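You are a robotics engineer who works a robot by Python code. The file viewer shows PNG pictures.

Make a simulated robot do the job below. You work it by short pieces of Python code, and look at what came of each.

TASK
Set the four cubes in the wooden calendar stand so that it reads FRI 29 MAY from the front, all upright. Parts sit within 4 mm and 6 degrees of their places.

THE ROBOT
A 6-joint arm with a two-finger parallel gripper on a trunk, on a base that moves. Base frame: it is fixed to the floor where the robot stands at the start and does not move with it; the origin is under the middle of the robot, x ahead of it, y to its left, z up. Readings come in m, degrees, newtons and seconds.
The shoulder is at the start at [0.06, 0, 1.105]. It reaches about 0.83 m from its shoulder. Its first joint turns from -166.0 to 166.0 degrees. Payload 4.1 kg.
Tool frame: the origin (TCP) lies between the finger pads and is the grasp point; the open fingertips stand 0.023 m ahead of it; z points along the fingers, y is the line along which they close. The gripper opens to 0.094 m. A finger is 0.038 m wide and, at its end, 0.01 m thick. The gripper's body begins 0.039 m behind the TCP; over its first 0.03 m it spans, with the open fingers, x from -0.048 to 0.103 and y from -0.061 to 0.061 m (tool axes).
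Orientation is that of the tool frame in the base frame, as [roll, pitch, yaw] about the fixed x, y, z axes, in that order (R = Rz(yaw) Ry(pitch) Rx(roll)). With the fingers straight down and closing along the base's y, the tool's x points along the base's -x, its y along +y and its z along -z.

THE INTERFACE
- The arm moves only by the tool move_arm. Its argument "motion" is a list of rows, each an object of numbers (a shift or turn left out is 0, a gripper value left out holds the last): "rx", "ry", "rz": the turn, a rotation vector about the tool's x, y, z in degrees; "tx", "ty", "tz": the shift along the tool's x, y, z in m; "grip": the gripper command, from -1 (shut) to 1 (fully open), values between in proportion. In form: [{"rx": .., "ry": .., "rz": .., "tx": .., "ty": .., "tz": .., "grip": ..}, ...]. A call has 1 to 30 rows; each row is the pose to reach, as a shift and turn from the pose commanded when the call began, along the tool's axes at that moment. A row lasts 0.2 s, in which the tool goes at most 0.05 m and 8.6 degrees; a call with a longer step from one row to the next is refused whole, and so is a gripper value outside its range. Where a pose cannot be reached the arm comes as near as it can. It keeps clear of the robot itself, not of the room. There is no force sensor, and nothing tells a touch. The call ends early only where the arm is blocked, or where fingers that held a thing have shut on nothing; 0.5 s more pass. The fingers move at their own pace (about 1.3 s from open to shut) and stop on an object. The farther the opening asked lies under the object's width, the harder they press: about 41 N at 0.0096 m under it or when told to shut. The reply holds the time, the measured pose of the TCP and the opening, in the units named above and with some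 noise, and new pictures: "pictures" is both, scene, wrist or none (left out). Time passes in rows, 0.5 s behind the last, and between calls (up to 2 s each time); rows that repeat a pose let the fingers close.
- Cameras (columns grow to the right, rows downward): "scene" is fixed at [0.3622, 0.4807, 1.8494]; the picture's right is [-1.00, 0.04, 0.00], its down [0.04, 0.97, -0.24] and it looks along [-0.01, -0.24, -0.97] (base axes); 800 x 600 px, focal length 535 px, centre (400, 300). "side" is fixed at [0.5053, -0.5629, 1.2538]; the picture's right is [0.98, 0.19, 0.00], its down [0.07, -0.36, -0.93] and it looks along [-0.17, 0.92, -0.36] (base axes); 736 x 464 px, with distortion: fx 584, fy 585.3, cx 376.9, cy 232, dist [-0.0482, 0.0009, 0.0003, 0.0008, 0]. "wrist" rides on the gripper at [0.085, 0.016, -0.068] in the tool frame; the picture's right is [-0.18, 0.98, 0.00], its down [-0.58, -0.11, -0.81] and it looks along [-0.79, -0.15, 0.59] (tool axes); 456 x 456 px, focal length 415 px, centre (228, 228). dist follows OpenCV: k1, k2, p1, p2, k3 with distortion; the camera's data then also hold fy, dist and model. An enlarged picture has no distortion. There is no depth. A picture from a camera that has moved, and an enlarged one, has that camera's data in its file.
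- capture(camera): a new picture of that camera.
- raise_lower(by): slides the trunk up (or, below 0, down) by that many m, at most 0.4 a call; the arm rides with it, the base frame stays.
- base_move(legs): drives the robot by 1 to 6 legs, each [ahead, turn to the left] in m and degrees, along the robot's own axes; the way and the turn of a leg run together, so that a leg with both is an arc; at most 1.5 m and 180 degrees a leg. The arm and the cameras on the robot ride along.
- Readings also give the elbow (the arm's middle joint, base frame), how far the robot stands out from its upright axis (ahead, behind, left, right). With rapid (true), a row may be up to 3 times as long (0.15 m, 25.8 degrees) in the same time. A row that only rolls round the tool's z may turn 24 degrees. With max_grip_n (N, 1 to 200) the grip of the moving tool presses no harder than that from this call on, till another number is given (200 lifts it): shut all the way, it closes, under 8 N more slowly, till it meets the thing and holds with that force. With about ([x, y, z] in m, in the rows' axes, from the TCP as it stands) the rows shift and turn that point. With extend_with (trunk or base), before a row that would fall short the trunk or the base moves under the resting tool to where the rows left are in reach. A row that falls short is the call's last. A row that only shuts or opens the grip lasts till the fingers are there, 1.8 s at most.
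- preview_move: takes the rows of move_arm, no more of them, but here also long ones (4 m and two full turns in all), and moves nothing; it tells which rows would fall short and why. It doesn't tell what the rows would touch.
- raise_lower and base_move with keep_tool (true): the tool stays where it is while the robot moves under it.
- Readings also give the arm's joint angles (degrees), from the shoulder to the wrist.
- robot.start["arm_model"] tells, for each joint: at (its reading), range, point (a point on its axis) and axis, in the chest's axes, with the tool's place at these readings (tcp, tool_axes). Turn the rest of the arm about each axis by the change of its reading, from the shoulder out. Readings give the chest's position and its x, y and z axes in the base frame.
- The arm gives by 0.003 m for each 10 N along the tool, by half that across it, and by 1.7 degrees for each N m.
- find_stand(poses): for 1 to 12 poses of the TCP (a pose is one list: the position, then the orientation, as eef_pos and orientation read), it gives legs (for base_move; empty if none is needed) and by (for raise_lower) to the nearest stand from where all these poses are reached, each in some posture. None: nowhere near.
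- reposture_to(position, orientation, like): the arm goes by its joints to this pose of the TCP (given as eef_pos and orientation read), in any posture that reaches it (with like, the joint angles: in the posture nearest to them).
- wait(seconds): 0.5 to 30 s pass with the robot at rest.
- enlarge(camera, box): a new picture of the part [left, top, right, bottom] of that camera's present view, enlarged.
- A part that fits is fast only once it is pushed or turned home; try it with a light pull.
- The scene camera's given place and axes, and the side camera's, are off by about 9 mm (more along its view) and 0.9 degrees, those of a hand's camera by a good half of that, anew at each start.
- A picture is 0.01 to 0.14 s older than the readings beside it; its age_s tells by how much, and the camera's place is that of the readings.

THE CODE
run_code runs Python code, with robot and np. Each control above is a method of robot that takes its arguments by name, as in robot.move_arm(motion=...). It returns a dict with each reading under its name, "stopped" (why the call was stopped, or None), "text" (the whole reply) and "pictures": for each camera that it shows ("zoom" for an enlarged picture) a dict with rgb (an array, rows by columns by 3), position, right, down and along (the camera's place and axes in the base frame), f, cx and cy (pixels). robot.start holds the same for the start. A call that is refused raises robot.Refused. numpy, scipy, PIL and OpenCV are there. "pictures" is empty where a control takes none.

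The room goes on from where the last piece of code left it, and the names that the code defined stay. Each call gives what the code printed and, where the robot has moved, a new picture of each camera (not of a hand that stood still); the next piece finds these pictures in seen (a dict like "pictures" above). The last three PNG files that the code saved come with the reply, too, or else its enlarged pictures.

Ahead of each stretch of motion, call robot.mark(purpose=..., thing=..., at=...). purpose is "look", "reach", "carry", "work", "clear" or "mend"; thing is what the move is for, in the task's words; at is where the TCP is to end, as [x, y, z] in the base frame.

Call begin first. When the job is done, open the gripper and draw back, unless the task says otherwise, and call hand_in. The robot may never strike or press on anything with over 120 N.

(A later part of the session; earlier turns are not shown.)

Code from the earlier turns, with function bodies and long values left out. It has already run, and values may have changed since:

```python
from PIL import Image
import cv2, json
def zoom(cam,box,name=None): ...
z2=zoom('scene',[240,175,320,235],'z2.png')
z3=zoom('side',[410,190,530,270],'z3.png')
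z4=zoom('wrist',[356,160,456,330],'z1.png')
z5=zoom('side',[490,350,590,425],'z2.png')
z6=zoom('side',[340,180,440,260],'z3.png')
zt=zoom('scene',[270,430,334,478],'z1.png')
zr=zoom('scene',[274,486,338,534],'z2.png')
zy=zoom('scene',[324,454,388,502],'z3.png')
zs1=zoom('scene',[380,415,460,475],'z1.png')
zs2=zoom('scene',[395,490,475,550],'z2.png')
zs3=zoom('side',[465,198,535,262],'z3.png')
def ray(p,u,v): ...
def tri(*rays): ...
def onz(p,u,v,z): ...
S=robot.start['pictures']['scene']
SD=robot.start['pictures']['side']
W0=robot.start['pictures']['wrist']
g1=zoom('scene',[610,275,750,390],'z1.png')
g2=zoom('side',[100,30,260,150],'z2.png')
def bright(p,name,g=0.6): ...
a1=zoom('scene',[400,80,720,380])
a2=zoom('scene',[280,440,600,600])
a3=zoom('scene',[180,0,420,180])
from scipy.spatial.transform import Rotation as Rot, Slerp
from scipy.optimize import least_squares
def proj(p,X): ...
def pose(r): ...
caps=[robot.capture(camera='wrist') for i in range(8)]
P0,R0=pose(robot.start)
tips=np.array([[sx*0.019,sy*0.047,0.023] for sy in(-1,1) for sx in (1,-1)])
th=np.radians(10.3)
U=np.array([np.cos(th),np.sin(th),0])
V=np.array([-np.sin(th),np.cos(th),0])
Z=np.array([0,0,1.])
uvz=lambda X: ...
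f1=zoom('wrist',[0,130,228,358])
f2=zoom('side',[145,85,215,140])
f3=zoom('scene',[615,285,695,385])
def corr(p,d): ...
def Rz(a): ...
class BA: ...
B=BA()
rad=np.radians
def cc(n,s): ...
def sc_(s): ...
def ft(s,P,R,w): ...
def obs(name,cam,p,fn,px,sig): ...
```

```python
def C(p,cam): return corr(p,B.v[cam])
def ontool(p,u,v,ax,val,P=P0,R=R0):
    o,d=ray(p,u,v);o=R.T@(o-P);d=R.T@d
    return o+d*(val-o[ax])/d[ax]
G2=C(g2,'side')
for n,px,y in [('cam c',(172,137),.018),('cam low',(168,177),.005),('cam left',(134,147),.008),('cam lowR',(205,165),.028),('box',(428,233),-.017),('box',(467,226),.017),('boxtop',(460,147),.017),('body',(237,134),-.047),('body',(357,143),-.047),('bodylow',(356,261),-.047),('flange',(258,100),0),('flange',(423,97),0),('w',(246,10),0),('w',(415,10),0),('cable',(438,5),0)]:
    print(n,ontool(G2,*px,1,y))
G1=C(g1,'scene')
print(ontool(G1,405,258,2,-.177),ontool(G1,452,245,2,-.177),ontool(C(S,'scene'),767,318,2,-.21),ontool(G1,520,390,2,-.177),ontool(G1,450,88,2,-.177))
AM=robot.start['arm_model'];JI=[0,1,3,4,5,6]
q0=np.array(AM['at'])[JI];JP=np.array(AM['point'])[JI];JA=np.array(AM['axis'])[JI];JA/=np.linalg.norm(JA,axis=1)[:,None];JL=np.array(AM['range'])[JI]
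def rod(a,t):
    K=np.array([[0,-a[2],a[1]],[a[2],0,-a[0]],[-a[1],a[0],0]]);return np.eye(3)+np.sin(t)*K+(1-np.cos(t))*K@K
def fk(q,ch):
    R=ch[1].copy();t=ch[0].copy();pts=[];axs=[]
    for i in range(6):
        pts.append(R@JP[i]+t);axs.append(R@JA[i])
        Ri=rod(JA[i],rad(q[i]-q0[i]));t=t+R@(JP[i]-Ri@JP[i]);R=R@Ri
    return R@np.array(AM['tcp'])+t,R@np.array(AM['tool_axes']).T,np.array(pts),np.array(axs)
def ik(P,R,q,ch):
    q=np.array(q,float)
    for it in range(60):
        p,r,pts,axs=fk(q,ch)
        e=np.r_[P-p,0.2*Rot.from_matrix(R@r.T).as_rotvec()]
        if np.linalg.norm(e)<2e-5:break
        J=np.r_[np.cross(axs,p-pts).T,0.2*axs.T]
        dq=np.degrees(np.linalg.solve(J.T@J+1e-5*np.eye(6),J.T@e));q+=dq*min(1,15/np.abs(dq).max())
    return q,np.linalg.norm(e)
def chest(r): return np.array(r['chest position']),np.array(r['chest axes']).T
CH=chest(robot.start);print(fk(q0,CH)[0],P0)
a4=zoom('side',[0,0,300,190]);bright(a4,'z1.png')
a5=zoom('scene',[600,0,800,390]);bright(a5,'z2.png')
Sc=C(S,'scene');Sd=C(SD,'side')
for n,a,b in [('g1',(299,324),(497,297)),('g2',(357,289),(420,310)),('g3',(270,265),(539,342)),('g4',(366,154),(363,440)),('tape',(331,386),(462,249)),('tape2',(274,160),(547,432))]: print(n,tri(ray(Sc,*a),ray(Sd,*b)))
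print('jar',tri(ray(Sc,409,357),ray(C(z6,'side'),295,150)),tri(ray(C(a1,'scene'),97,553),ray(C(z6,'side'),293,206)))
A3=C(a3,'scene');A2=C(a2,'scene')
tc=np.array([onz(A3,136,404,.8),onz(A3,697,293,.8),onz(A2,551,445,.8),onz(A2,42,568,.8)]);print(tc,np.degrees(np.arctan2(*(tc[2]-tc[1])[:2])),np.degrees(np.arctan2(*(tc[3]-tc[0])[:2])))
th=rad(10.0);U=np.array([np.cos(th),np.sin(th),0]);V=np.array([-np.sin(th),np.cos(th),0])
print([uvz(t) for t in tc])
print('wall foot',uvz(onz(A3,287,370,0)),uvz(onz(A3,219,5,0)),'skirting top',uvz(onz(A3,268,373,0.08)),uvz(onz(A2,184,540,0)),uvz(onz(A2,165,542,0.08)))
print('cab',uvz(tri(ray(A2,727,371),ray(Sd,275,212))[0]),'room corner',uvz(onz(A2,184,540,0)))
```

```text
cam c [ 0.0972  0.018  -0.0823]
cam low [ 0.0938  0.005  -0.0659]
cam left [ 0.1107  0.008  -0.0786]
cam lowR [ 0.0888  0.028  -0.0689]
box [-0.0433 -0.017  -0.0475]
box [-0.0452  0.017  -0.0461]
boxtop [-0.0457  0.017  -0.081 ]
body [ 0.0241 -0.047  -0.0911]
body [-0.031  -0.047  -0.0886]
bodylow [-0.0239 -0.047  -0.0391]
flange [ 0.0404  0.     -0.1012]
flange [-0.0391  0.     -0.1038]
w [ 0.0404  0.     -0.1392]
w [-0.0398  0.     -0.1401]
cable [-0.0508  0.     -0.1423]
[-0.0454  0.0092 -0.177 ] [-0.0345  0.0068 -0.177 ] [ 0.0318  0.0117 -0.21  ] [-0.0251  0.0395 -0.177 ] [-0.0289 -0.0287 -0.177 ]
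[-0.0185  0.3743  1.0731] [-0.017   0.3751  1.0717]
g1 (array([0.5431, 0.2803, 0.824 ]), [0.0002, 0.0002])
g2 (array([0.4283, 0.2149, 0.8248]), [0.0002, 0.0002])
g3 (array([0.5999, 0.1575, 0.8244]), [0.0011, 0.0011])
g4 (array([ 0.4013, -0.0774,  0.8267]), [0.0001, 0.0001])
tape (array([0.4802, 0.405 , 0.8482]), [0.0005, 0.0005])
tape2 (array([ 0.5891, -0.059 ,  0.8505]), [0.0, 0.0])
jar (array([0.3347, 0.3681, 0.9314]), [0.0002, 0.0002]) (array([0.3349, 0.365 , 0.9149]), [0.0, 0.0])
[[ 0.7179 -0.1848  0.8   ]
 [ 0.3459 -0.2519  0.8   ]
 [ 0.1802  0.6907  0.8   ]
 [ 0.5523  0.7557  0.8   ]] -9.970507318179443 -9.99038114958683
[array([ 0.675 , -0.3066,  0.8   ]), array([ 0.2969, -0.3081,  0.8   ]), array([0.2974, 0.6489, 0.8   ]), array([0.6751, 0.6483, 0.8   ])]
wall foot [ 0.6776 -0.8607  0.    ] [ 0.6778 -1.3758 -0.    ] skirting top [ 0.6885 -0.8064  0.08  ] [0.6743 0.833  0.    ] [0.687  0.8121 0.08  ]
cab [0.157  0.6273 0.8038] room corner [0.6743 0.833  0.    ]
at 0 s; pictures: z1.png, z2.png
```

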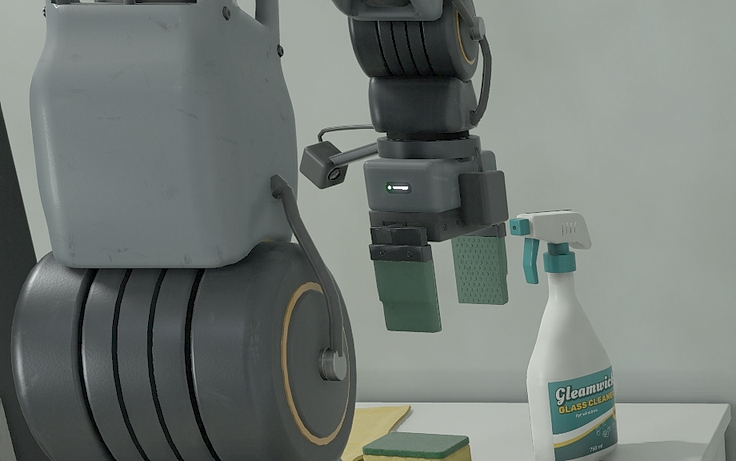

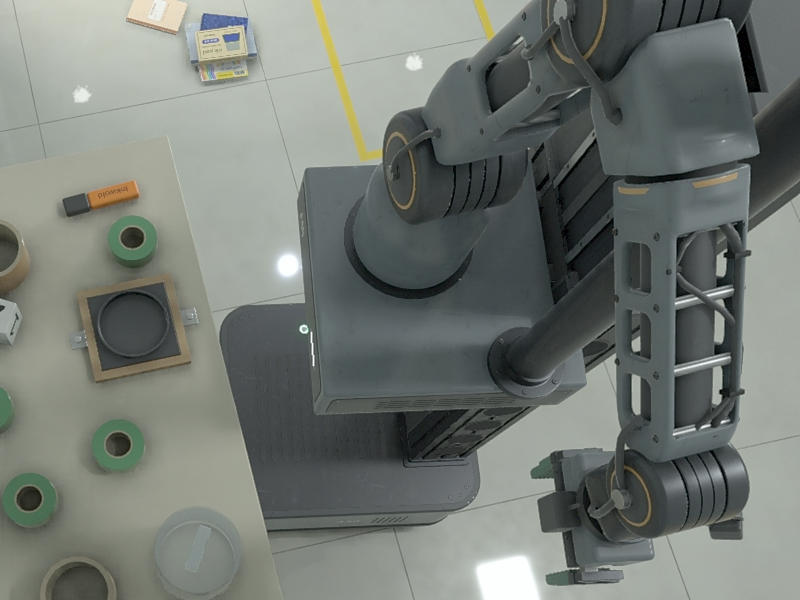

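```python
W=lambda u,v,z:u*U+v*V+z*Z
def avgz(cam,box,n=4):
    ps=[zoom(cam,box) for i in range(n)];p=dict(ps[0]);p['rgb']=np.mean([x['rgb'] for x in ps],0);return p
wa=C(avgz('scene',[0,150,300,600],2),'scene');wb=C(avgz('side',[480,0,736,330],2),'side')
vs,zs=np.meshgrid(np.arange(0.05,0.55,.002),np.arange(1.15,0.83,-.002))
def warp(p,u):
    X=u*U+vs.reshape(-1,1)*V+zs.reshape(-1,1)*Z
    px=(proj(p,X)-.5).astype(np.float32).reshape(vs.shape+(2,))
    g=np.log(cv2.remap(p['rgb'].mean(2).astype(np.float32),px[...,0],px[...,1],cv2.INTER_LINEAR,borderMode=cv2.BORDER_REPLICATE)+1)
    return np.clip(cv2.GaussianBlur(g,(0,0),2)-cv2.GaussianBlur(g,(0,0),8),-.02,.02)[10:-10,10:-10]
for u in np.arange(.672,.712,.002):
    print(round(u,3),round(np.corrcoef(warp(wa,u).ravel(),warp(wb,u).ravel())[0,1],3),end='; ')
Image.fromarray((np.hstack([warp(wa,.69),warp(wb,.69)])*6000+128).astype(np.uint8)).save('z1.png')
```

```text
0.672 0.389; 0.674 0.464; 0.676 0.467; 0.678 0.439; 0.68 0.466; 0.682 0.555; 0.684 0.699; 0.686 0.747; 0.688 0.605; 0.69 0.401; 0.692 0.254; 0.694 0.18; 0.696 0.16; 0.698 0.151; 0.7 0.133; 0.702 0.109; 0.704 0.091; 0.706 0.081; 0.708 0.085; 0.71 0.073;
at 0 s; pictures: z1.png
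```

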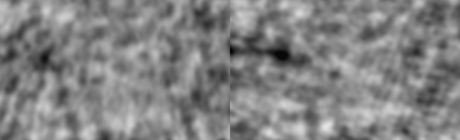

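```python
import itertools
from scipy.interpolate import CubicSpline
RT=Rz(th)
def toolR(head,tilt):
    # head: table-frame heading of the camera side; tilt>0 leans the body to the camera side (camera low)
    h=Rz(th+rad(head))[:,0];t=rad(tilt)
    x=h*np.cos(t)-Z*np.sin(t);z=-Z*np.cos(t)-h*np.sin(t)
    return np.c_[x,np.cross(z,x),z]
def boxpts(lo,hi,st=.006):
    g=[np.linspace(l,h,max(2,int((h-l)/st)+2)) for l,h in zip(lo,hi)]
    P=np.array(list(itertools.product(*g)));m=(np.isclose(P,lo)|np.isclose(P,hi)).any(1);return P[m]
CAMAX=np.array([[-0.184,0.9829,0],[-0.5808,-0.1092,-0.8067],[-0.793,-0.1481,0.591]])
ang=np.linspace(0,2*np.pi,24,endpoint=False)
HAND={'body':boxpts([-.028,-.048,-.095],[.028,.048,-.039]),'box':boxpts([-.048,-.019,-.083],[-.024,.019,-.045]),
 'cam':boxpts([-.014]*3,[.014]*3)@CAMAX+[.096,.018,-.079],'flange':np.array([[.044*np.cos(a),.044*np.sin(a),z] for a in ang for z in np.arange(-.095,-.16,-.01)])}
FT=boxpts([-.019,0,0],[.019,.01,.023],.002);FU=boxpts([-.02,0,-.06],[.02,.014,0],.003)
def handpts(w):
    f=np.vstack([FT,FU])+[0,w/2,0];d=dict(HAND);d['fing']=np.vstack([f,f*[1,-1,1]]);return d
def sdbox(c,R,h):
    def f(X):
        q=np.abs((X-c)@R)-h;return np.linalg.norm(np.maximum(q,0),axis=1)+np.minimum(q.max(1),0)
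    return f
def sdcyl(x,y,r,top):
    def f(X):
        q=np.c_[np.hypot(X[:,0]-x,X[:,1]-y)-r,X[:,2]-top];return np.linalg.norm(np.maximum(q,0),axis=1)+np.minimum(q.max(1),0)
    return f
def SP(x,y,z): return np.r_[B.v['stand'][:2],B.v['zt']]+Rz(B.v['stand'][2])@np.array([x,y,z])
SBOX={'floor':([-.03,-.099,0],[.03,.099,.008]),'back':([.022,-.099,0],[.03,.099,.0353]),'left':([-.03,.091,0],[.03,.099,.0353]),'right':([-.03,-.099,0],[.03,-.091,.0353]),'lip':([-.03,-.099,0],[-.0245,.099,.015]),'pl':([-.03,.044,0],[-.0245,.099,.029]),'pr':([-.03,-.099,0],[-.0245,-.044,.029])}
CUBES={n:n for n in ['white','yellow','teal','red']}
def cpos(n): return np.r_[B.v[n][:2],B.v['zt'][0]+.0225+(FLOOR if n.endswith('_s') else 0)]
FLOOR=.008
def obstacles(skip=()):
    O={'table':sdbox(W(.486,.171,.785),RT,[.189,.478,.015]),'wall':lambda X:.685-X@U,'jar':sdcyl(.335,.366,.055,.933),'tape':sdcyl(.4802,.405,.047,.85),'tape2':sdcyl(.5891,-.059,.047,.851),
     'g1':sdcyl(.5431,.2803,.036,.826),'g2':sdcyl(.4283,.2149,.036,.826),'g3':sdcyl(.6,.1575,.036,.826),'plate':sdcyl(.405,.047,.085,.83),'cab':sdbox(W(-.243,.927,.4),RT,[.4,.3,.405]),'spray':sdcyl(-.13,.87,.07,1.1)}
    for k,(lo,hi) in SBOX.items():
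        lo,hi=np.array(lo),np.array(hi);O['s_'+k]=sdbox(SP(*(lo+hi)/2),Rz(B.v['stand'][2]),(hi-lo)/2)
    for k,n in CUBES.items(): O[k]=sdbox(cpos(n),Rz(B.v[n][2]),[.0225]*3)
    return {k:f for k,f in O.items() if k not in skip}
def check(path,q,ch,skip=(),held=None,w=None,lim=.03,showq=True):
    O=obstacles(skip);best={};qs=[]
    for i,(P,R,g) in enumerate(path):
        q,e=ik(P,R,q,ch);qs.append(q)
        if e>1e-3 or (q<JL[:,0]).any() or (q>JL[:,1]).any(): print('!! row',i,'err',round(e,4),q.round(0))
        parts={k:x@R.T+P for k,x in handpts(w or max(.045,(g+1)*.047)).items()}
        _,_,pts,axs=fk(q,ch);a=axs[4];b=axs[3];c=np.cross(a,b)
        parts['wrist']=np.array([pts[4]+a*s+r*(b*np.cos(t)+c*np.sin(t)) for s,r in[(-.055,.02),(-.043,.038),(0,.038),(.043,.038),(.055,.02)] for t in ang])
        parts['fore']=np.array([pts[4]-b*s+.052*(a*np.cos(t)+c*np.sin(t)) for s in np.arange(.04,.33,.02) for t in ang])
        if held is not None: parts['held']=(boxpts([-.0225]*3,[.0225]*3,.004)@held[1].T+held[0])@R.T+P
        for k,X in parts.items():
            for o,f in O.items():
                d=f(X).min()
                if d<best.get((k,o),(lim,))[0]: best[(k,o)]=(d,i)
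    qs=np.array(qs)
    print('rows',len(path),'q end',qs[-1].round(0),'maxstep',np.abs(np.diff(qs,axis=0)).max(0).round(0) if len(qs)>1 else '', 'min|q5|',np.abs(qs[:,4]).min().round(0))
    print('  ',', '.join(f'{k[0]}-{k[1]} {1000*d:.1f}@{i}' for k,(d,i) in sorted(best.items(),key=lambda x:x[1])))
    return qs[-1]
def gw(w): return float(np.clip(w/.047-1,-1,1))
def plan(wps,vl=.042,va=7.5,blend=.4,ramp=2.0):
    # wps: [(P,R,grip)], corners are rounded, speed eases in and out
    n=len(wps);L=[max(np.linalg.norm(wps[i+1][0]-wps[i][0])/vl,np.degrees(Rot.from_matrix(wps[i][1].T@wps[i+1][1]).magnitude())/va,1e-3) for i in range(n-1)]
    s=np.r_[0,np.cumsum(L)];Q=[Rot.from_matrix(w[1]).as_quat() for w in wps]
    for i in range(1,n):
        if Q[i]@Q[i-1]<0:Q[i]=-Q[i]
    sl=Slerp(s,Rot.from_quat(Q));Y=np.array([np.r_[w[0],w[2]] for w in wps])
    def lin(t):
        t=min(max(t,0),s[-1]);q=sl(t).as_quat();i=min(np.searchsorted(s,t,'right')-1,n-2)
        return np.r_[[np.interp(t,s,Y[:,k]) for k in range(4)],q*np.sign(q@(Q[i]+Q[i+1]))]
    def at(t):
        for i in range(1,n-1):
            b=min(L[i-1]*(blend if i>1 else min(1.5*blend,.7)),L[i]*(blend if i<n-2 else min(1.5*blend,.7)))
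            if abs(t-s[i])<b:
                k=(t-s[i]+b)/(2*b);return (1-k)**2*lin(s[i]-b)+2*k*(1-k)*lin(s[i])+k*k*lin(s[i]+b)
        return lin(t)
    N=int(np.ceil(s[-1]+ramp));r=min(ramp,N/2);tt=np.linspace(0,N,N*50+1);vv=np.minimum(1,np.minimum(tt,N-tt)/r);ss=np.cumsum(vv);ss=ss/ss[-1]*s[-1]
    out=[]
    for k in range(1,N+1):
        y=at(ss[k*50]);out.append((y[:3],Rot.from_quat(y[4:]).as_matrix(),y[3]))
    return out
def rows(path,cur):
    out=[]
    for P,R,g in path:
        t=cur[1].T@(P-cur[0]);r=Rot.from_matrix(cur[1].T@R).as_rotvec(degrees=True)
        out.append(dict(tx=float(t[0]),ty=float(t[1]),tz=float(t[2]),rx=float(r[0]),ry=float(r[1]),rz=float(r[2]),grip=float(np.clip(g,-1,1))))
    return out
CUR=(P0.copy(),R0.copy(),1.0);Q=q0.copy()
# white
cw=cpos('white');Rw=Rz(B.v['white'][2]);hw=np.degrees(B.v['white'][2]-th)+90
Rg=toolR(hw+3,25);Pg=cw+Rw@np.array([-.006,.0126,.0045])
p1=plan([CUR,(Pg-Rg[:,2]*.075-U*.025,Rg,gw(.08))]);q=check(p1,Q,CH)
p2=plan([p1[-1],(Pg+Z*.04,Rg,gw(.08)),(Pg,Rg,gw(.08))],vl=.02);q=check(p2,q,CH)
hs=np.degrees(B.v['stand'][2]-th);Rp=toolR(hs,-65);Pp=SP(-.001-.0045,.025,.0305+.0126)
p3=plan([(Pg,Rg,-1),(Pg+Z*.07-U*.015,Rg,-1),(W(.45,.28,1.01),toolR(30,-25),-1),(Pp+Z*.12-V*.05,toolR(hs,-60),-1),(Pp+Z*.045,Rp,-1)]);q=check(p3,q,CH,skip=['white'],held=(Rg.T@(cw-Pg)*[1,0,1],Rg.T@Rz(rad(3))@Rw))
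q=check([(Pp,Rp,gw(.055))],q,CH)
```

```text
rows 19 q end [-16.  55.  78. -24.  63. 135.] maxstep [6. 6. 9. 2. 4. 3.] min|q5| 47.0
   cam-wall 23.2@18, fing-white 27.3@18
rows 7 q end [-13.  65.  71. -26.  59. 135.] maxstep [1. 2. 1. 0. 1. 1.] min|q5| 59.0
   fing-table -1.2@6, fing-white 5.0@2, cam-wall 12.1@5, cam-g3 15.1@6, body-white 18.3@6, wrist-wall 19.2@6, fing-tape2 29.1@5
!! row 9 err 0.0 [-39.  25. 111.  -1.  28. 174.]
!! row 10 err 0.0 [-45.  23. 113.  -8.  22. 189.]
!! row 11 err 0.0 [-50.  24. 113. -24.  18. 214.]
!! row 12 err 0.0 [-56.  26. 112. -49.  18. 247.]
!! row 13 err 0.0 [-62.  30. 109. -69.  23. 274.]
!! row 14 err 0.0 [-68.  35. 104. -78.  31. 289.]
!! row 15 err 0.0 [-72.  41.  97. -80.  40. 298.]
!! row 16 err 0.0 [-77.  48.  89. -80.  48. 303.]
!! row 17 err 0.0 [-79.  56.  79. -80.  55. 305.]
!! row 18 err 0.0 [-81.  64.  69. -81.  59. 306.]
!! row 19 err 0.0 [-82.  71.  60. -81.  60. 305.]
!! row 20 err 0.0 [-82.  74.  57. -81.  61. 305.]
rows 21 q end [-82.  74.  57. -81.  61. 305.] maxstep [ 6.  9. 10. 25.  9. 33.] min|q5| 18.0
   fing-table 9.1@0, held-table 11.0@0, cam-wall 14.3@0, held-s_back 17.4@20, held-jar 17.8@10, held-tape2 21.2@1, wrist-wall 21.4@0, held-s_pl 23.7@20, cam-g3 25.4@0, fing-tape2 27.3@1, fing-s_back 29.7@20
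!! row 0 err 0.0 [-82.  81.  51. -82.  61. 306.]
rows 1 q end [-82.  81.  51. -82.  61. 306.] maxstep  min|q5| 61.0
   fing-s_pl 0.8@0, fing-s_back 5.3@0, fing-s_floor 8.2@0, fing-s_lip 13.5@0, fing-table 16.8@0, box-table 19.2@0, body-s_pl 22.8@0, fing-s_left 24.5@0, body-s_left 27.0@0, fing-s_pr 27.5@0, box-s_pl 28.8@0, body-s_lip 29.7@0
at 0 s; pictures: none, as the robot has not moved
```

```python
LOG=[]
def go(path,purpose,thing,pics='both',**kw):
    global CUR,Q,CH,LAST
    robot.mark(purpose=purpose,thing=thing,at=[float(x) for x in kw.pop('at',path[-1][0])])
    r=robot.move_arm(motion=rows(path,CUR),**({'pictures':pics} if pics else {}),**kw)
    CUR=path[-1];Q=np.array(r['joint angles'])[JI];CH=chest(r);LAST=r;LOG.append((CUR,r))
    P,R=pose(r)
    print('stopped',r['stopped'],'err mm',(1000*(P-CUR[0])).round(1),'deg',Rot.from_matrix(R@CUR[1].T).as_rotvec(degrees=True).round(2),'w',r['width'],'q',Q,'chest z',CH[0][2],'t',r['clock'])
    return r
Rg=toolR(hw+3,25);Pg=cw+Rw@np.array([-.007,.0175,.0105])
p1=plan([CUR,(Pg-Rg[:,2]*.065-U*.018,Rg,gw(.08))]);q=check(p1,Q,CH)
print(robot.preview_move(motion=rows(p1,CUR))['text'])
r=go(p1,'reach','white number cube')
print(r['text'])
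```

```text
rows 19 q end [-16.  56.  76. -24.  64. 135.] maxstep [7. 6. 9. 2. 4. 3.] min|q5| 47.0
   cam-wall 16.6@18, wrist-wall 23.8@18, fing-white 26.2@18
every row is in reach
stopped None err mm [-2.8 -1.3 -0.9] deg [ 0.29  0.29 -0.32] w 0.0798 q [-15.5  55.5  76.4 -23.4  64.  135. ] chest z 1.1055 t 4.3
clock: 4.3
eef_pos: [0.5702, 0.0769, 0.8916]
orientation: [-179.6, 24.8, 73.9]
width: 0.0798
joint angles: [-15.5, 55.5, 0.0, 76.4, -23.4, 64.0, 135.0]
elbow: [0.3259, 0.0734, 1.2529]
joints allow a turn about the tool's z of: [30.0, -300.0]
trunk travel left (down, up): [-0.535, 0.055]
robot x, y, heading: [-0.002, -0.0028, -0.1]
stands out: [0.648, 0.255, 0.297, 0.268]
chest position: [-0.0004, 0.0003, 1.1055]
chest axes: [[1.0, 0.0, -0.0002], [0.0, 1.0, 0.0], [0.0002, 0.0, 1.0]]
at 4 s; pictures: scene, wrist, side
```

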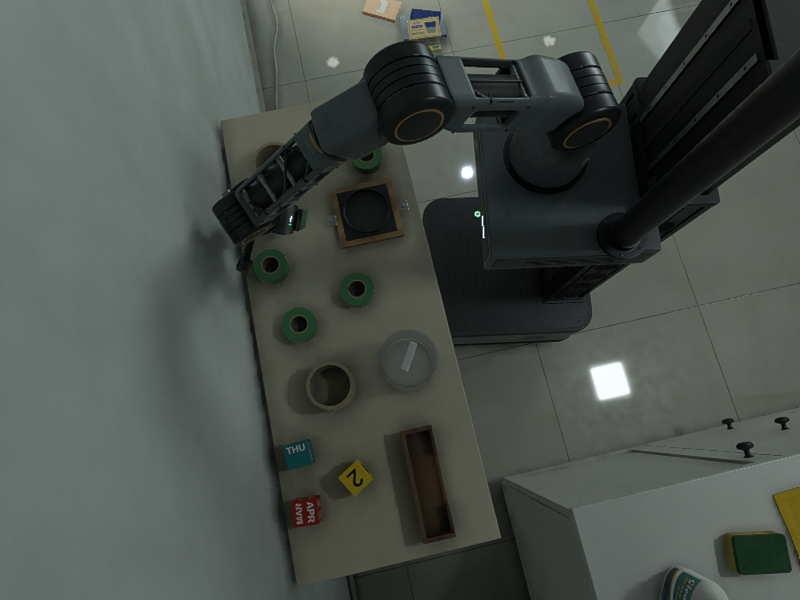

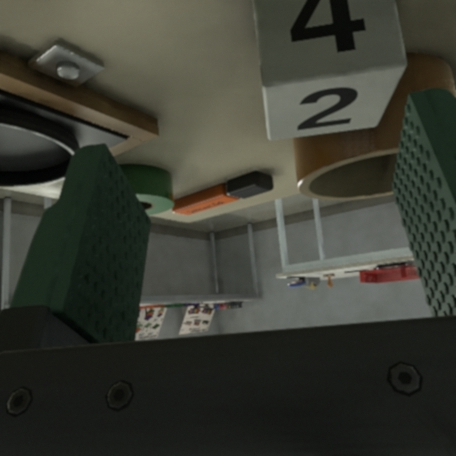

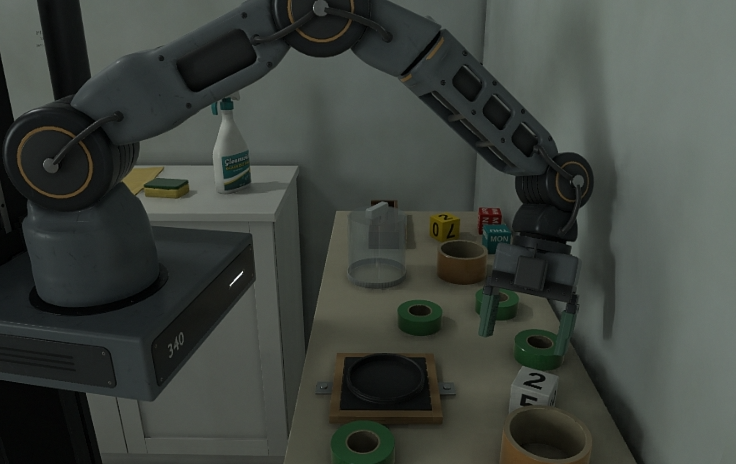

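```python
def campose(p): return np.array(p['position']),np.c_[p['right'],p['down'],p['along']]
P1,R1=pose(r)
for p in [r['pictures']['wrist'],seen['wrist'],robot.capture(camera='wrist')['pictures']['wrist']]:
    c,Rc=campose(p);print(c,R1.T@(c-P1),(R1.T@Rc).T.ravel())
print(fk(Q,CH)[0],P1)
W1=robot.capture(camera='wrist')['pictures']['wrist']
def up(p,name,k=2,g=.6):
    im=Image.fromarray((255*(p['rgb']/255.)**g).astype(np.uint8));im.resize((im.width*k,im.height*k),Image.BICUBIC).save(name)
up(W1,'z1.png')
h1=zoom('side',[460,290,600,410]);bright(h1,'z2.png')
h2=zoom('scene',[200,180,330,280]);bright(h2,'z3.png')
print(2*proj(C(W1,'wrist'),cc('white',[[1,-1,1],[-1,-1,1],[-1,1,1],[1,1,1]])(B.v)))
fp=ft([[1,-1],[-1,-1],[1,1],[-1,1]],P1,R1,0.0798)(B.v)
print(2*proj(C(W1,'wrist'),fp),proj(C(h1,'side'),fp),proj(C(h2,'scene'),fp))
```

```text
[0.6178 0.1726 0.9205] [ 0.0833  0.0187 -0.0705] [-0.1844  0.9829 -0.0025 -0.579  -0.1107 -0.8078 -0.7942 -0.1475  0.5895]
[0.6178 0.1726 0.9205] [ 0.0833  0.0187 -0.0705] [-0.1844  0.9829 -0.0025 -0.579  -0.1107 -0.8078 -0.7942 -0.1475  0.5895]
[0.6178 0.1726 0.9205] [ 0.0833  0.0187 -0.0705] [-0.1844  0.9829 -0.0025 -0.579  -0.1107 -0.8078 -0.7942 -0.1475  0.5895]
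[0.5707 0.0764 0.894 ] [0.5702 0.0769 0.8916]
[[735.0261 250.6003]
 [519.237  279.4076]
 [501.9188 169.1536]
 [790.3599 126.0331]]
[[181.3683 269.5049]
 [278.6848 427.2796]
 [787.1332 165.3919]
 [761.0787 361.6745]] [[222.2042 177.1257]
 [196.319  185.3909]
 [473.0694 241.0056]
 [458.4375 252.8871]] [[613.2053 283.9573]
 [633.1143 172.6572]
 [374.6242 228.9107]
 [392.7397 117.7122]]
at 4 s; pictures: z1.png, z2.png, z3.png
```

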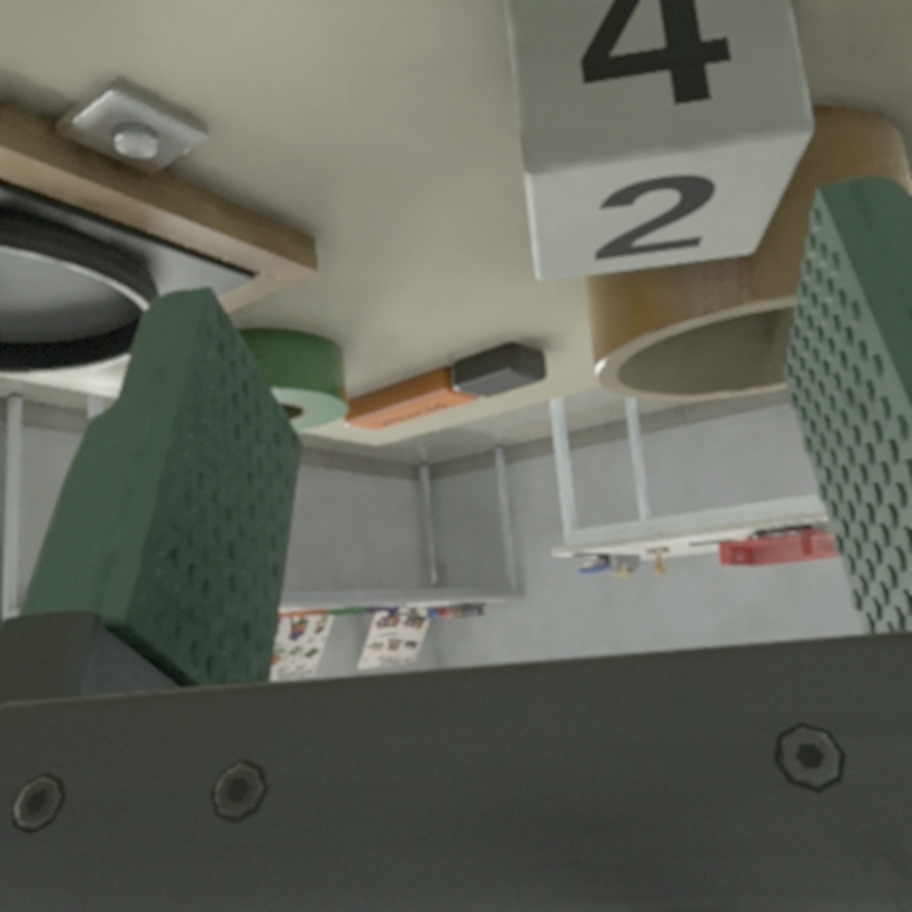

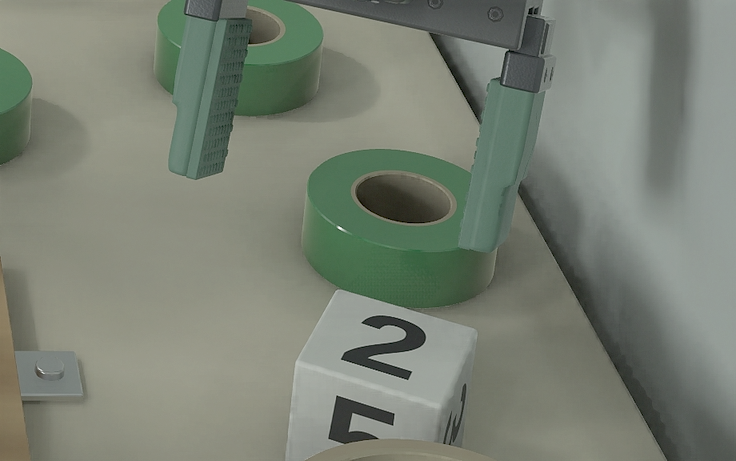

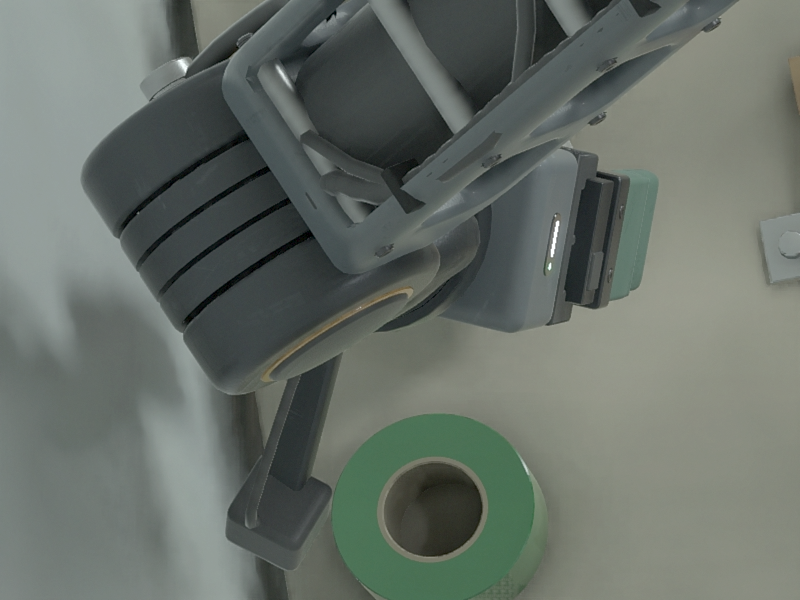

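```python
az=np.arcsin(.1842);el=np.arccos(.5903)
al=np.array([-np.sin(el)*np.cos(az),-np.sin(el)*np.sin(az),np.cos(el)]);ri=np.array([-np.sin(az),np.cos(az),0]);MR=np.c_[ri,np.cross(al,ri),al];MP=np.array([.085,.016,-.068])
def toolfrom(p):
    c,Rc=campose(p);uu,_,vt=np.linalg.svd(Rc);R=uu@vt@MR.T;return c-R@MP,R
B.add('mount',np.zeros(6),np.array([.0003]*3+[.001]*3))
STOP={}
def addstop(k,p):
    STOP[k]=toolfrom(p);B.add(k,np.zeros(6),np.array([.0007]*3+[.0015]*3))
def tp(k,v):
    P,R=STOP[k];d=v[k]+v['mount'];return P+R@d[:3],R@Rot.from_rotvec(d[3:]).as_matrix()
def wcam(p,k,v):
    P,R=tp(k,v);d=v['wrist'];Rc=R@MR
    q={'f':p['f'],'cx':p['cx'],'cy':p['cy'],'position':P+R@MP+Rc@d[:3]};q['right'],q['down'],q['along']=(Rc@Rot.from_rotvec(d[3:]).as_matrix()).T;return q
def cam_(p,cam,v): return corr(p,v[cam]) if cam in('scene','side') else wcam(p,cam,v)
def C(p,cam): q=cam_(p,cam,B.v);q['rgb']=p['rgb'];return q
def obs(name,cam,p,fn,px,sig):
    px=np.array(px,float);pp={k:x for k,x in p.items() if k!='rgb'}
    B.f[name]=lambda v:(proj(cam_(pp,cam,v),fn(v))-px)/sig
def ft(s,k,w):
    def f(v):
        P,R=tp(k,v);return (np.c_[np.array(s)*[v['fing'][0],w/2+v['fing'][1]],np.full(len(s),v['fing'][2])])@R.T+P
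    return f
addstop('k0',W0);addstop('k1',W1);ALL4=[[1,-1],[-1,-1],[1,1],[-1,1]]
obs('t_w','k0',z4,cc('teal',[[-1,-1,-1],[-1,1,-1],[1,1,1],[1,-1,1]]),[(237.5,314),(314,299),(339,396),(263,408)],1.2)
obs('w_w','k0',f1,cc('white',[[-1,1,-1],[-1,1,1]]),[(536/2,728/2),(529/2,813/2)],2)
obs('s_w','k0',z4,sc_([[-1,-1,0],[1,-1,1]]),[(240,71),(267,205)],1.2)
obs('f_w','k0',W0,ft(ALL4,'k0',0.094),[(329/4,130+67/4),(530/4,130+372/4),(438.5,88),(417,182.5)],1.5)
obs('f_sd','side',f2,ft([[-1,-1],[1,1],[-1,1]],'k0',0.094),[(346,418),(404,321),(561,327)],3)
obs('f_sc','scene',f3,ft([[-1,-1],[-1,1]],'k0',0.094),[(221,157),(277,532)],2)
obs('f_w1','k1',W1,ft(ALL4,'k1',0.08),np.array([(211,288),(302,441),(818,186),(785,373)])/2,1.5)
obs('w_w1','k1',W1,cc('white',[[1,-1,1],[-1,-1,1],[-1,1,1],[1,1,1]]),np.array([(755,254),(536,281),(524,172),(815,130)])/2,1.5)
obs('f_sd1','side',h1,ft([[1,-1],[-1,-1],[-1,1]],'k1',0.08),[(223,172),(195,180),(458,248)],2)
B.solve(verbose=True)
print(STOP['k0'][0],Rot.from_matrix(STOP['k0'][1]).as_euler('xyz',degrees=True))
print(STOP['k1'][0]-CUR[0],tp('k1',B.v)[0]-CUR[0],Rot.from_matrix(STOP['k1'][1]@CUR[1].T).as_rotvec(degrees=True))
print('cam corner',uvz(onz(C(h2,'scene'),226,520,.935)),uvz(onz(C(h2,'scene'),226,538,.912)), 'table back',uvz(onz(C(a3,'scene'),136,404,B.v['zt'][0])))
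```

```text
scene [ 0.0032  0.002  -0.0095 -0.0052  0.0041  0.0035] +- [0.0039 0.0027 0.002  0.0027 0.0036 0.002 ]
side [ 0.0014 -0.0055  0.0007 -0.0044  0.0045 -0.0025] +- [0.0022 0.0013 0.002  0.0011 0.0024 0.0013]
wrist [-0.0078 -0.0043 -0.0021 -0.0019 -0.0128  0.0132] +- [0.0004 0.0005 0.0007 0.0023 0.0022 0.0024]
zt [0.8013] +- [0.0009]
a [0.0454] +- [0.0001]
white [ 0.5868  0.0348 -0.3286] +- [0.0008 0.0009 0.0062]
yellow [0.4398 0.5719 0.6965] +- [0.0011 0.001  0.0059]
teal [0.5448 0.526  0.2223] +- [0.0012 0.001  0.0054]
red [0.5308 0.6256 0.0779] +- [0.0013 0.0012 0.0057]
stand [0.3104 0.5861 0.1695] +- [0.001  0.001  0.0024]
sdim [0.06   0.1985 0.0353] +- [0.0003 0.0006 0.0004]
fing [0.0184 0.001  0.023 ] +- [0.0002 0.0002 0.0004]
mount [-0.     -0.      0.      0.0001 -0.     -0.0002] +- [0.0003 0.0003 0.0003 0.001  0.001  0.001 ]
k0 [-0.0002 -0.     -0.0001  0.0001 -0.0001 -0.0004] +- [0.0007 0.0007 0.0006 0.0014 0.0015 0.0014]
k1 [-0.     -0.0001  0.0002  0.0002  0.0001  0.    ] +- [0.0007 0.0007 0.0006 0.0015 0.0015 0.0015]
{'w_sc': 0.39, 'w_sd': 0.43, 'y_sc': 0.4, 'y_sd': 0.4, 't_sc': 0.55, 't_sd': 0.45, 't_w': 0.35, 'r_sc': 0.56, 'r_sd': 0.51, 'w_w': 0.64, 's_sc1': 0.22, 's_sc2': 0.32, 's_sd': 0.18, 's_w': 0.39, 'f_w': 0.72, 'f_sd': 0.4, 'f_sc': 0.45, 'f_w1': 0.48, 'w_w1': 0.4, 'f_sd1': 0.38}
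[-0.0177  0.3744  1.0729] [-179.943    -0.0398 -179.988 ]
[-0.0002 -0.0026  0.0021] [-0.0004 -0.0027  0.0019] [ 0.1789  0.198  -0.277 ]
cam corner [0.6622 0.0783 0.935 ] [0.6686 0.0756 0.912 ] table back [ 0.678  -0.3089  0.8013]
at 4 s; pictures: none, as the robot has not moved
```

```python
Pk,Rk=tp('k0',B.v);D=Rk@R0.T
CUR=(Pk+D@(CUR[0]-P0),D@CUR[1],CUR[2]);print(tp('k1',B.v)[0]-CUR[0])
cw=cpos('white');Rw=Rz(B.v['white'][2])
Pg=cw+Rw@np.array([-.006,.0185,.0105])
p2=plan([CUR,(Pg+Z*.03+Rw[:,1]*.008,Rg,gw(.08)),(Pg,Rg,gw(.08))],vl=.022);q=check(p2,Q,CH)
r=go(p2+[(Pg,Rg,-1)],'reach','white number cube',max_grip_n=35)
```

```text
[-0.0001 -0.0024  0.0012]
rows 6 q end [-13.  65.  70. -25.  60. 134.] maxstep [1. 2. 2. 0. 1. 0.] min|q5| 60.0
   cam-wall 4.9@3, fing-table 5.4@5, fing-white 8.2@2, wrist-wall 12.5@3, cam-g3 21.8@5, body-wall 23.6@3, flange-wall 23.8@3, body-white 26.1@5, fing-wall 27.8@3
stopped None err mm [ 0.6 -1.  -1.4] deg [ 0.05  0.17 -0.14] w 0.0445 q [-12.8  64.8  70.1 -25.   60.5 134.3] chest z 1.1055 t 7.4
at 7 s; pictures: scene, wrist, side
```

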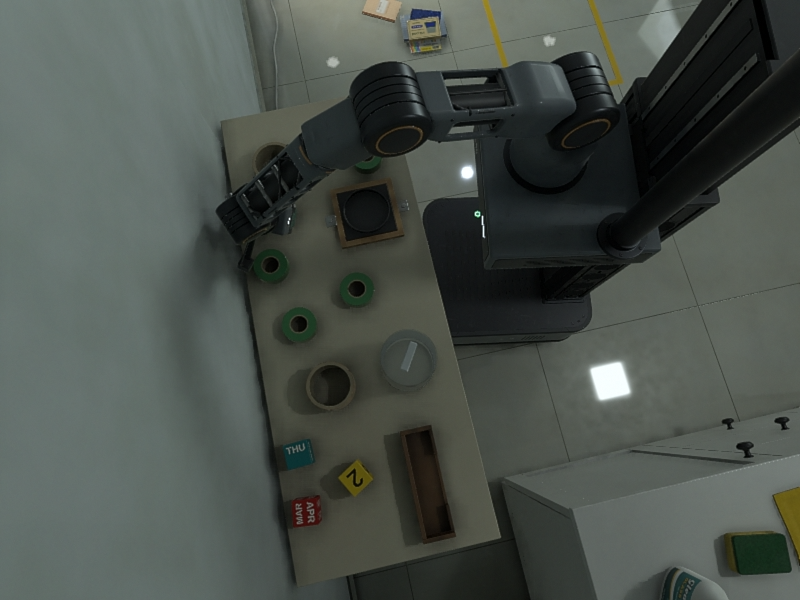

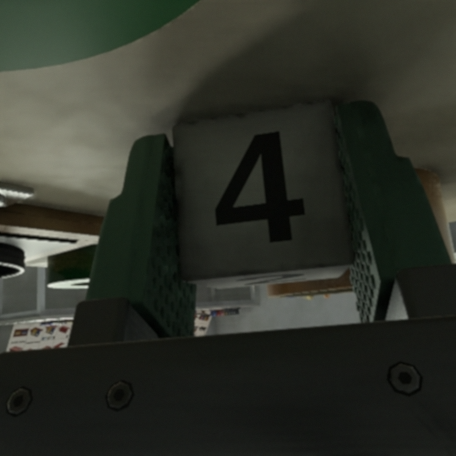

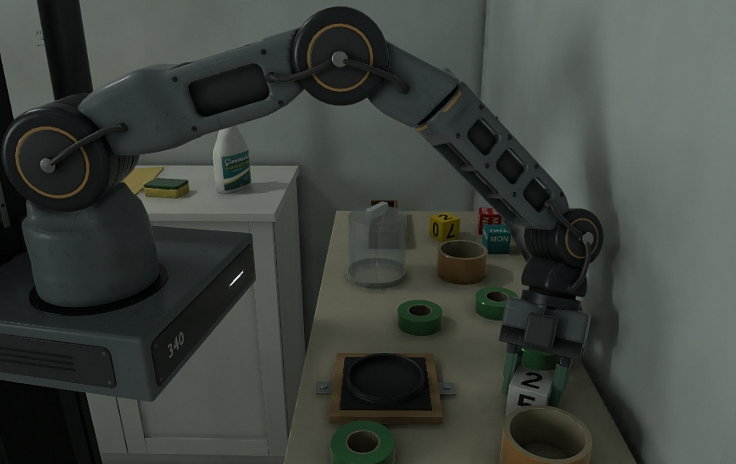

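```python
def wpic(n=4):
    ps=[robot.capture(camera='wrist')['pictures']['wrist'] for i in range(n)];p=dict(ps[0]);p['rgb']=np.mean([x['rgb'] for x in ps],0);return p
W2=wpic();addstop('k2',W2);print(STOP['k2'][0]-CUR[0],Rot.from_matrix(STOP['k2'][1]@CUR[1].T).as_rotvec(degrees=True))
w2z=avgz('wrist',[146,80,374,308],2);up(w2z,'z1.png',g=.5)
h3=zoom('side',[485,345,585,420]);bright(h3,'z2.png')
Pk,Rk=tp('k2',B.v)
HELD=(Rk.T@(cw-Pk)*[1,0,1],Rg.T@Rz(rad(3))@Rw);print(HELD[0])
hs=np.degrees(B.v['stand'][2]-th);Rp=toolR(hs,-65);Pp=SP(-.001,.025,.0305)-Rp@HELD[0]
qa,_=ik(Pg+Z*.06-U*.02,Rg,Q,CH)
qe,e=ik(Pp+Z*.04,Rp,[-82,74,57,99,-61,125],CH);print(qa,qe,e)
def jw(qs,g,n=6):
    t=np.r_[0,np.cumsum([np.linalg.norm((qs[i+1]-qs[i])*[1,1,1,.3,.5,.3]) for i in range(len(qs)-1)])]
    cs=CubicSpline(t,np.array(qs),bc_type='natural');out=[]
    for x in np.linspace(0,t[-1],n):
        p,R,_,_=fk(cs(x),CH);uu,_,vt=np.linalg.svd(R);out.append((p,uu@vt,g))
    return out
qm=np.array([-48,33,104,35,0,130.])
qh,_=ik(Pp+Z*.10-V*.01,Rp,qe,CH)
wp=jw([qa,qm,qh],-1,14)
for P,R,g in wp: print(uvz(P))
p3=plan([CUR]+wp+[(Pp+Z*.04,Rp,-1)],vl=.045,va=8)
check(p3,Q,CH,skip=['white'],held=HELD)
pv=robot.preview_move(motion=rows(p3,CUR));print(pv)
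```

```text
[ 0.0004  0.0002 -0.0008] [ 0.1005  0.1509 -0.1372]
[-0.0132  0.      0.0169]
[-13.0461  53.8449  79.6974 -24.8539  61.5815 133.8648] [-82.3611  73.401   57.7596  99.2206 -61.2129 124.9002] 4.4896192862973514e-08
[ 0.5676 -0.0485  0.8943]
[0.5679 0.0361 0.9016]
[0.5607 0.116  0.9158]
[0.5488 0.1877 0.9348]
[0.5354 0.2494 0.9562]
[0.523  0.3015 0.9776]
[0.5135 0.3457 0.9967]
[0.507  0.3846 1.0113]
[0.5012 0.4198 1.0201]
[0.4933 0.4519 1.0218]
[0.4807 0.4806 1.0155]
[0.4612 0.5052 1.001 ]
[0.4335 0.5249 0.979 ]
[0.3969 0.5384 0.9509]
rows 22 q end [-82.  73.  58.  99. -61. 125.] maxstep [ 5.  6.  7. 14.  9.  7.] min|q5| 1.0
   cam-wall 10.4@0, held-table 12.6@0, held-s_back 12.7@21, fing-table 16.0@0, wrist-wall 17.7@0, held-s_pl 19.0@21, held-tape2 19.7@1, body-wall 29.1@0, flange-wall 29.3@0
{'stopped': None, 'text': 'every row is in reach', 'every row is in reach': '', 'pictures': {}}
at 7 s; pictures: scene, wrist, side, z1.png, z2.png
```

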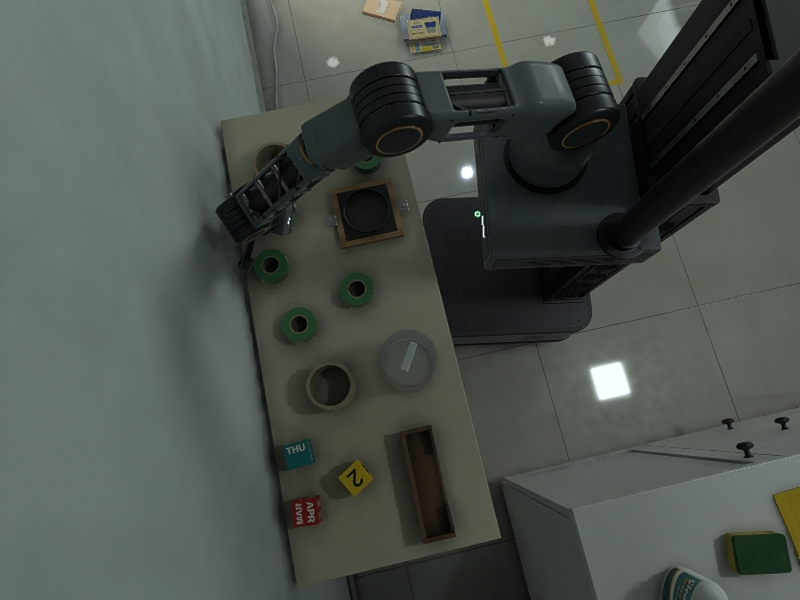

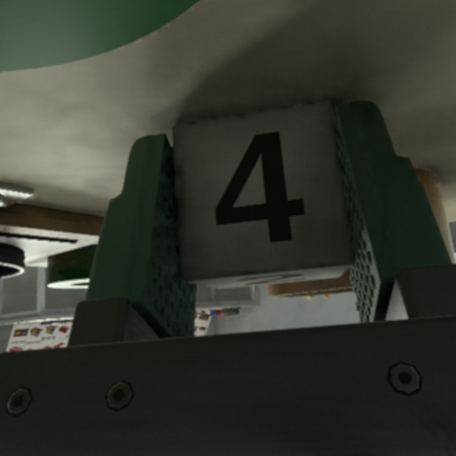

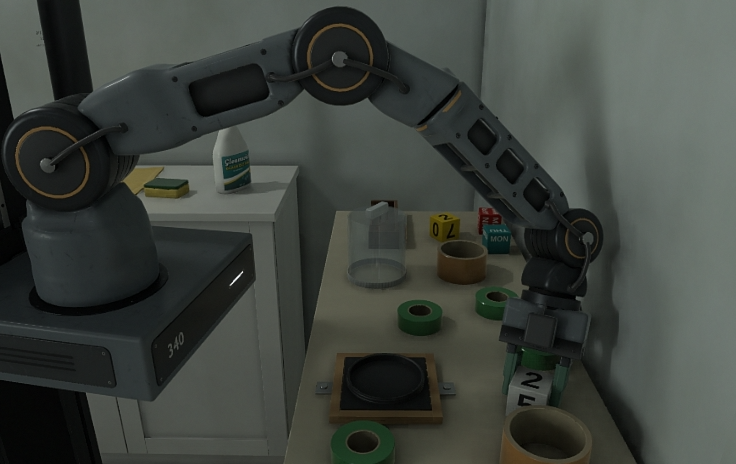

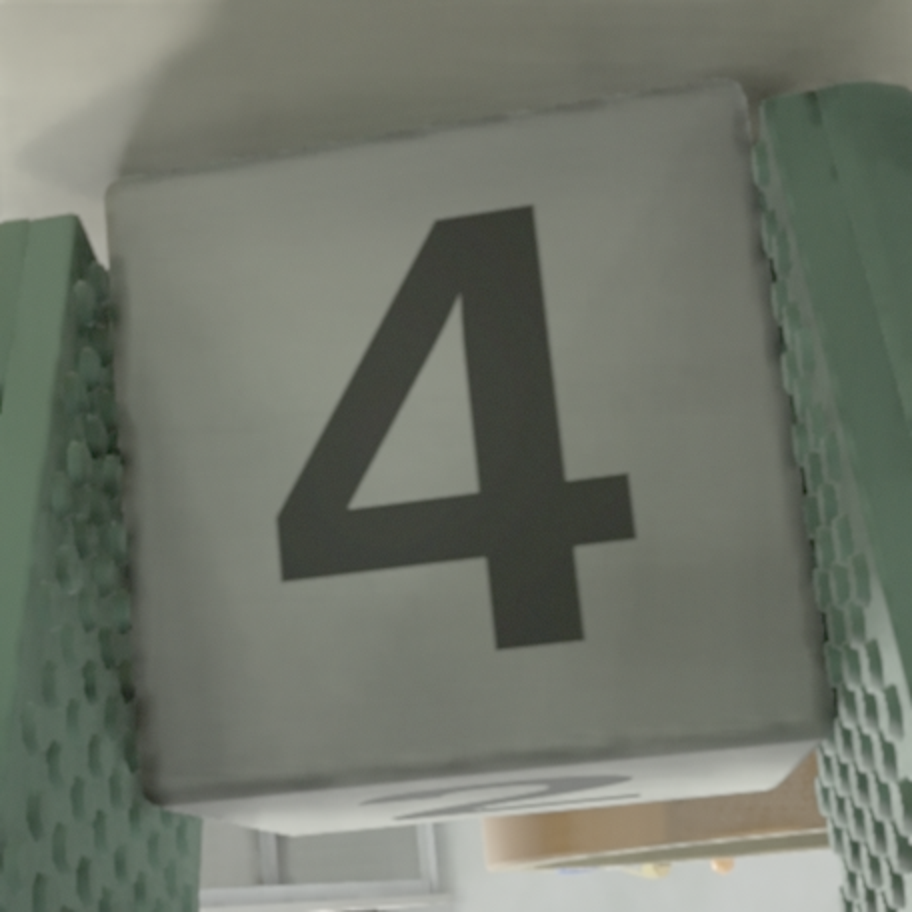

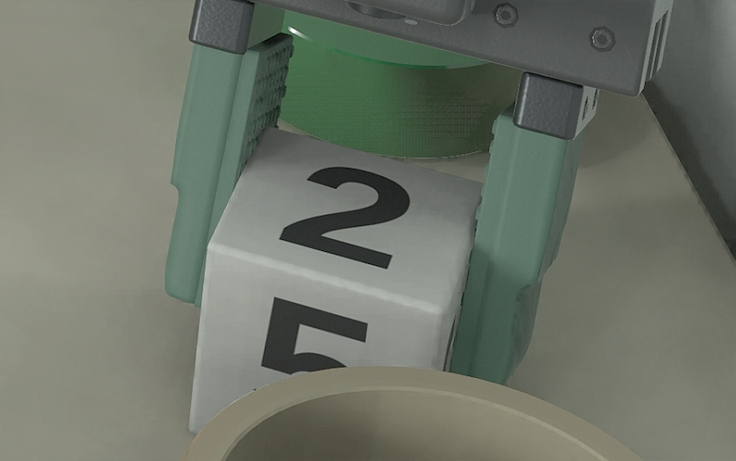

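```python
HR={}
def addheld(n,t,R): HR[n]=R;B.add(n,np.r_[t[0],0,t[2],0,0,0],np.array([.004,.0003,.004,.003,.03,.003]))
def hpose(n,v): return v[n][:3],Rot.from_rotvec(v[n][3:]).as_matrix()@HR[n]
def hworld(n,k,v):
    P,R=tp(k,v);t,Rh=hpose(n,v);return P+R@t,R@Rh
def hc(n,k,s):
    def f(v):
        c,R=hworld(n,k,v);return (np.array(s)*(v['a'][0]/2-.0005))@R.T+c
    return f
def ontable(n,k):
    def f(v):
        c,R=hworld(n,k,v);i=np.argmax(np.abs(R[2]));return np.r_[(c[2]-v['zt'][0]-.0225)/.0003,R[:2,i]/.004]
    B.f['tab_'+n]=f
addheld('hw',*HELD);ontable('hw','k2')
obs('hw_w','k2',w2z,hc('hw','k2',[[-1,1,-1],[1,1,-1],[-1,1,1],[1,1,1],[-1,-1,1],[1,-1,1]]),np.array([(104,181),(742,78),(146,805),(836,735),(292,836),(772,789)])/2,2)
obs('hw_sd','side',h3,hc('hw','k2',[[-1,-1,1],[-1,-1,-1],[1,-1,1],[-1,1,1]]),[(208,247),(189,433),(448,314),(268,126)],3)
B.solve();print(B.v['hw'],B.v['wrist'],B.v['a'],B.v['zt'],[np.round(B.f[k](B.v),1).ravel() for k in['hw_w','hw_sd','tab_hw']])
HELD=hpose('hw',B.v)
Pp=SP(-.001,.025,.0305)-Rp@HELD[0]
p3=plan([CUR]+wp+[(Pp+Z*.042,Rp,-1)],vl=.045,va=8,ramp=2.5)
check(p3,Q,CH,skip=['white'],held=HELD)
pv=robot.preview_move(motion=rows(p3,CUR))['text'];print(pv)
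if pv.startswith('every'): r=go(p3,'carry','white number cube (2)')
```

```text
[-0.0129  0.0001  0.017  -0.001  -0.0017  0.0012] [-0.0078 -0.0043 -0.0019 -0.0015 -0.0126  0.0123] [0.0454] [0.8013] [array([ 0.5,  0.7, -0.6,  0.1, -0.1,  0.2,  0.2,  0. , -1.7, -0.5,  1.9,
       -0.9]), array([ 0.6, -0.4,  0.2,  0.4, -0.8, -0.6, -0.6, -0.1]), array([-0.3,  0.4,  0. ])]
rows 22 q end [-82.  73.  58.  99. -61. 125.] maxstep [ 5.  6.  8. 15.  9.  7.] min|q5| 1.0
   cam-wall 9.8@0, held-table 10.4@0, fing-table 14.1@0, held-s_back 14.6@21, wrist-wall 17.1@0, held-tape2 18.7@1, held-s_pl 21.0@21, body-wall 28.4@0, flange-wall 28.6@0
every row is in reach
stopped stopped in row 5: the held thing left the tool; the commanded pose is now the measured one err mm [ 256.2 -469.4    7.6] deg [-55.86  56.9   53.45] w 0.0287 q [-19.7  48.1  86.8 -14.3  49.9 134.1] chest z 1.1055 t 8.8
at 9 s; pictures: scene, wrist, side
```

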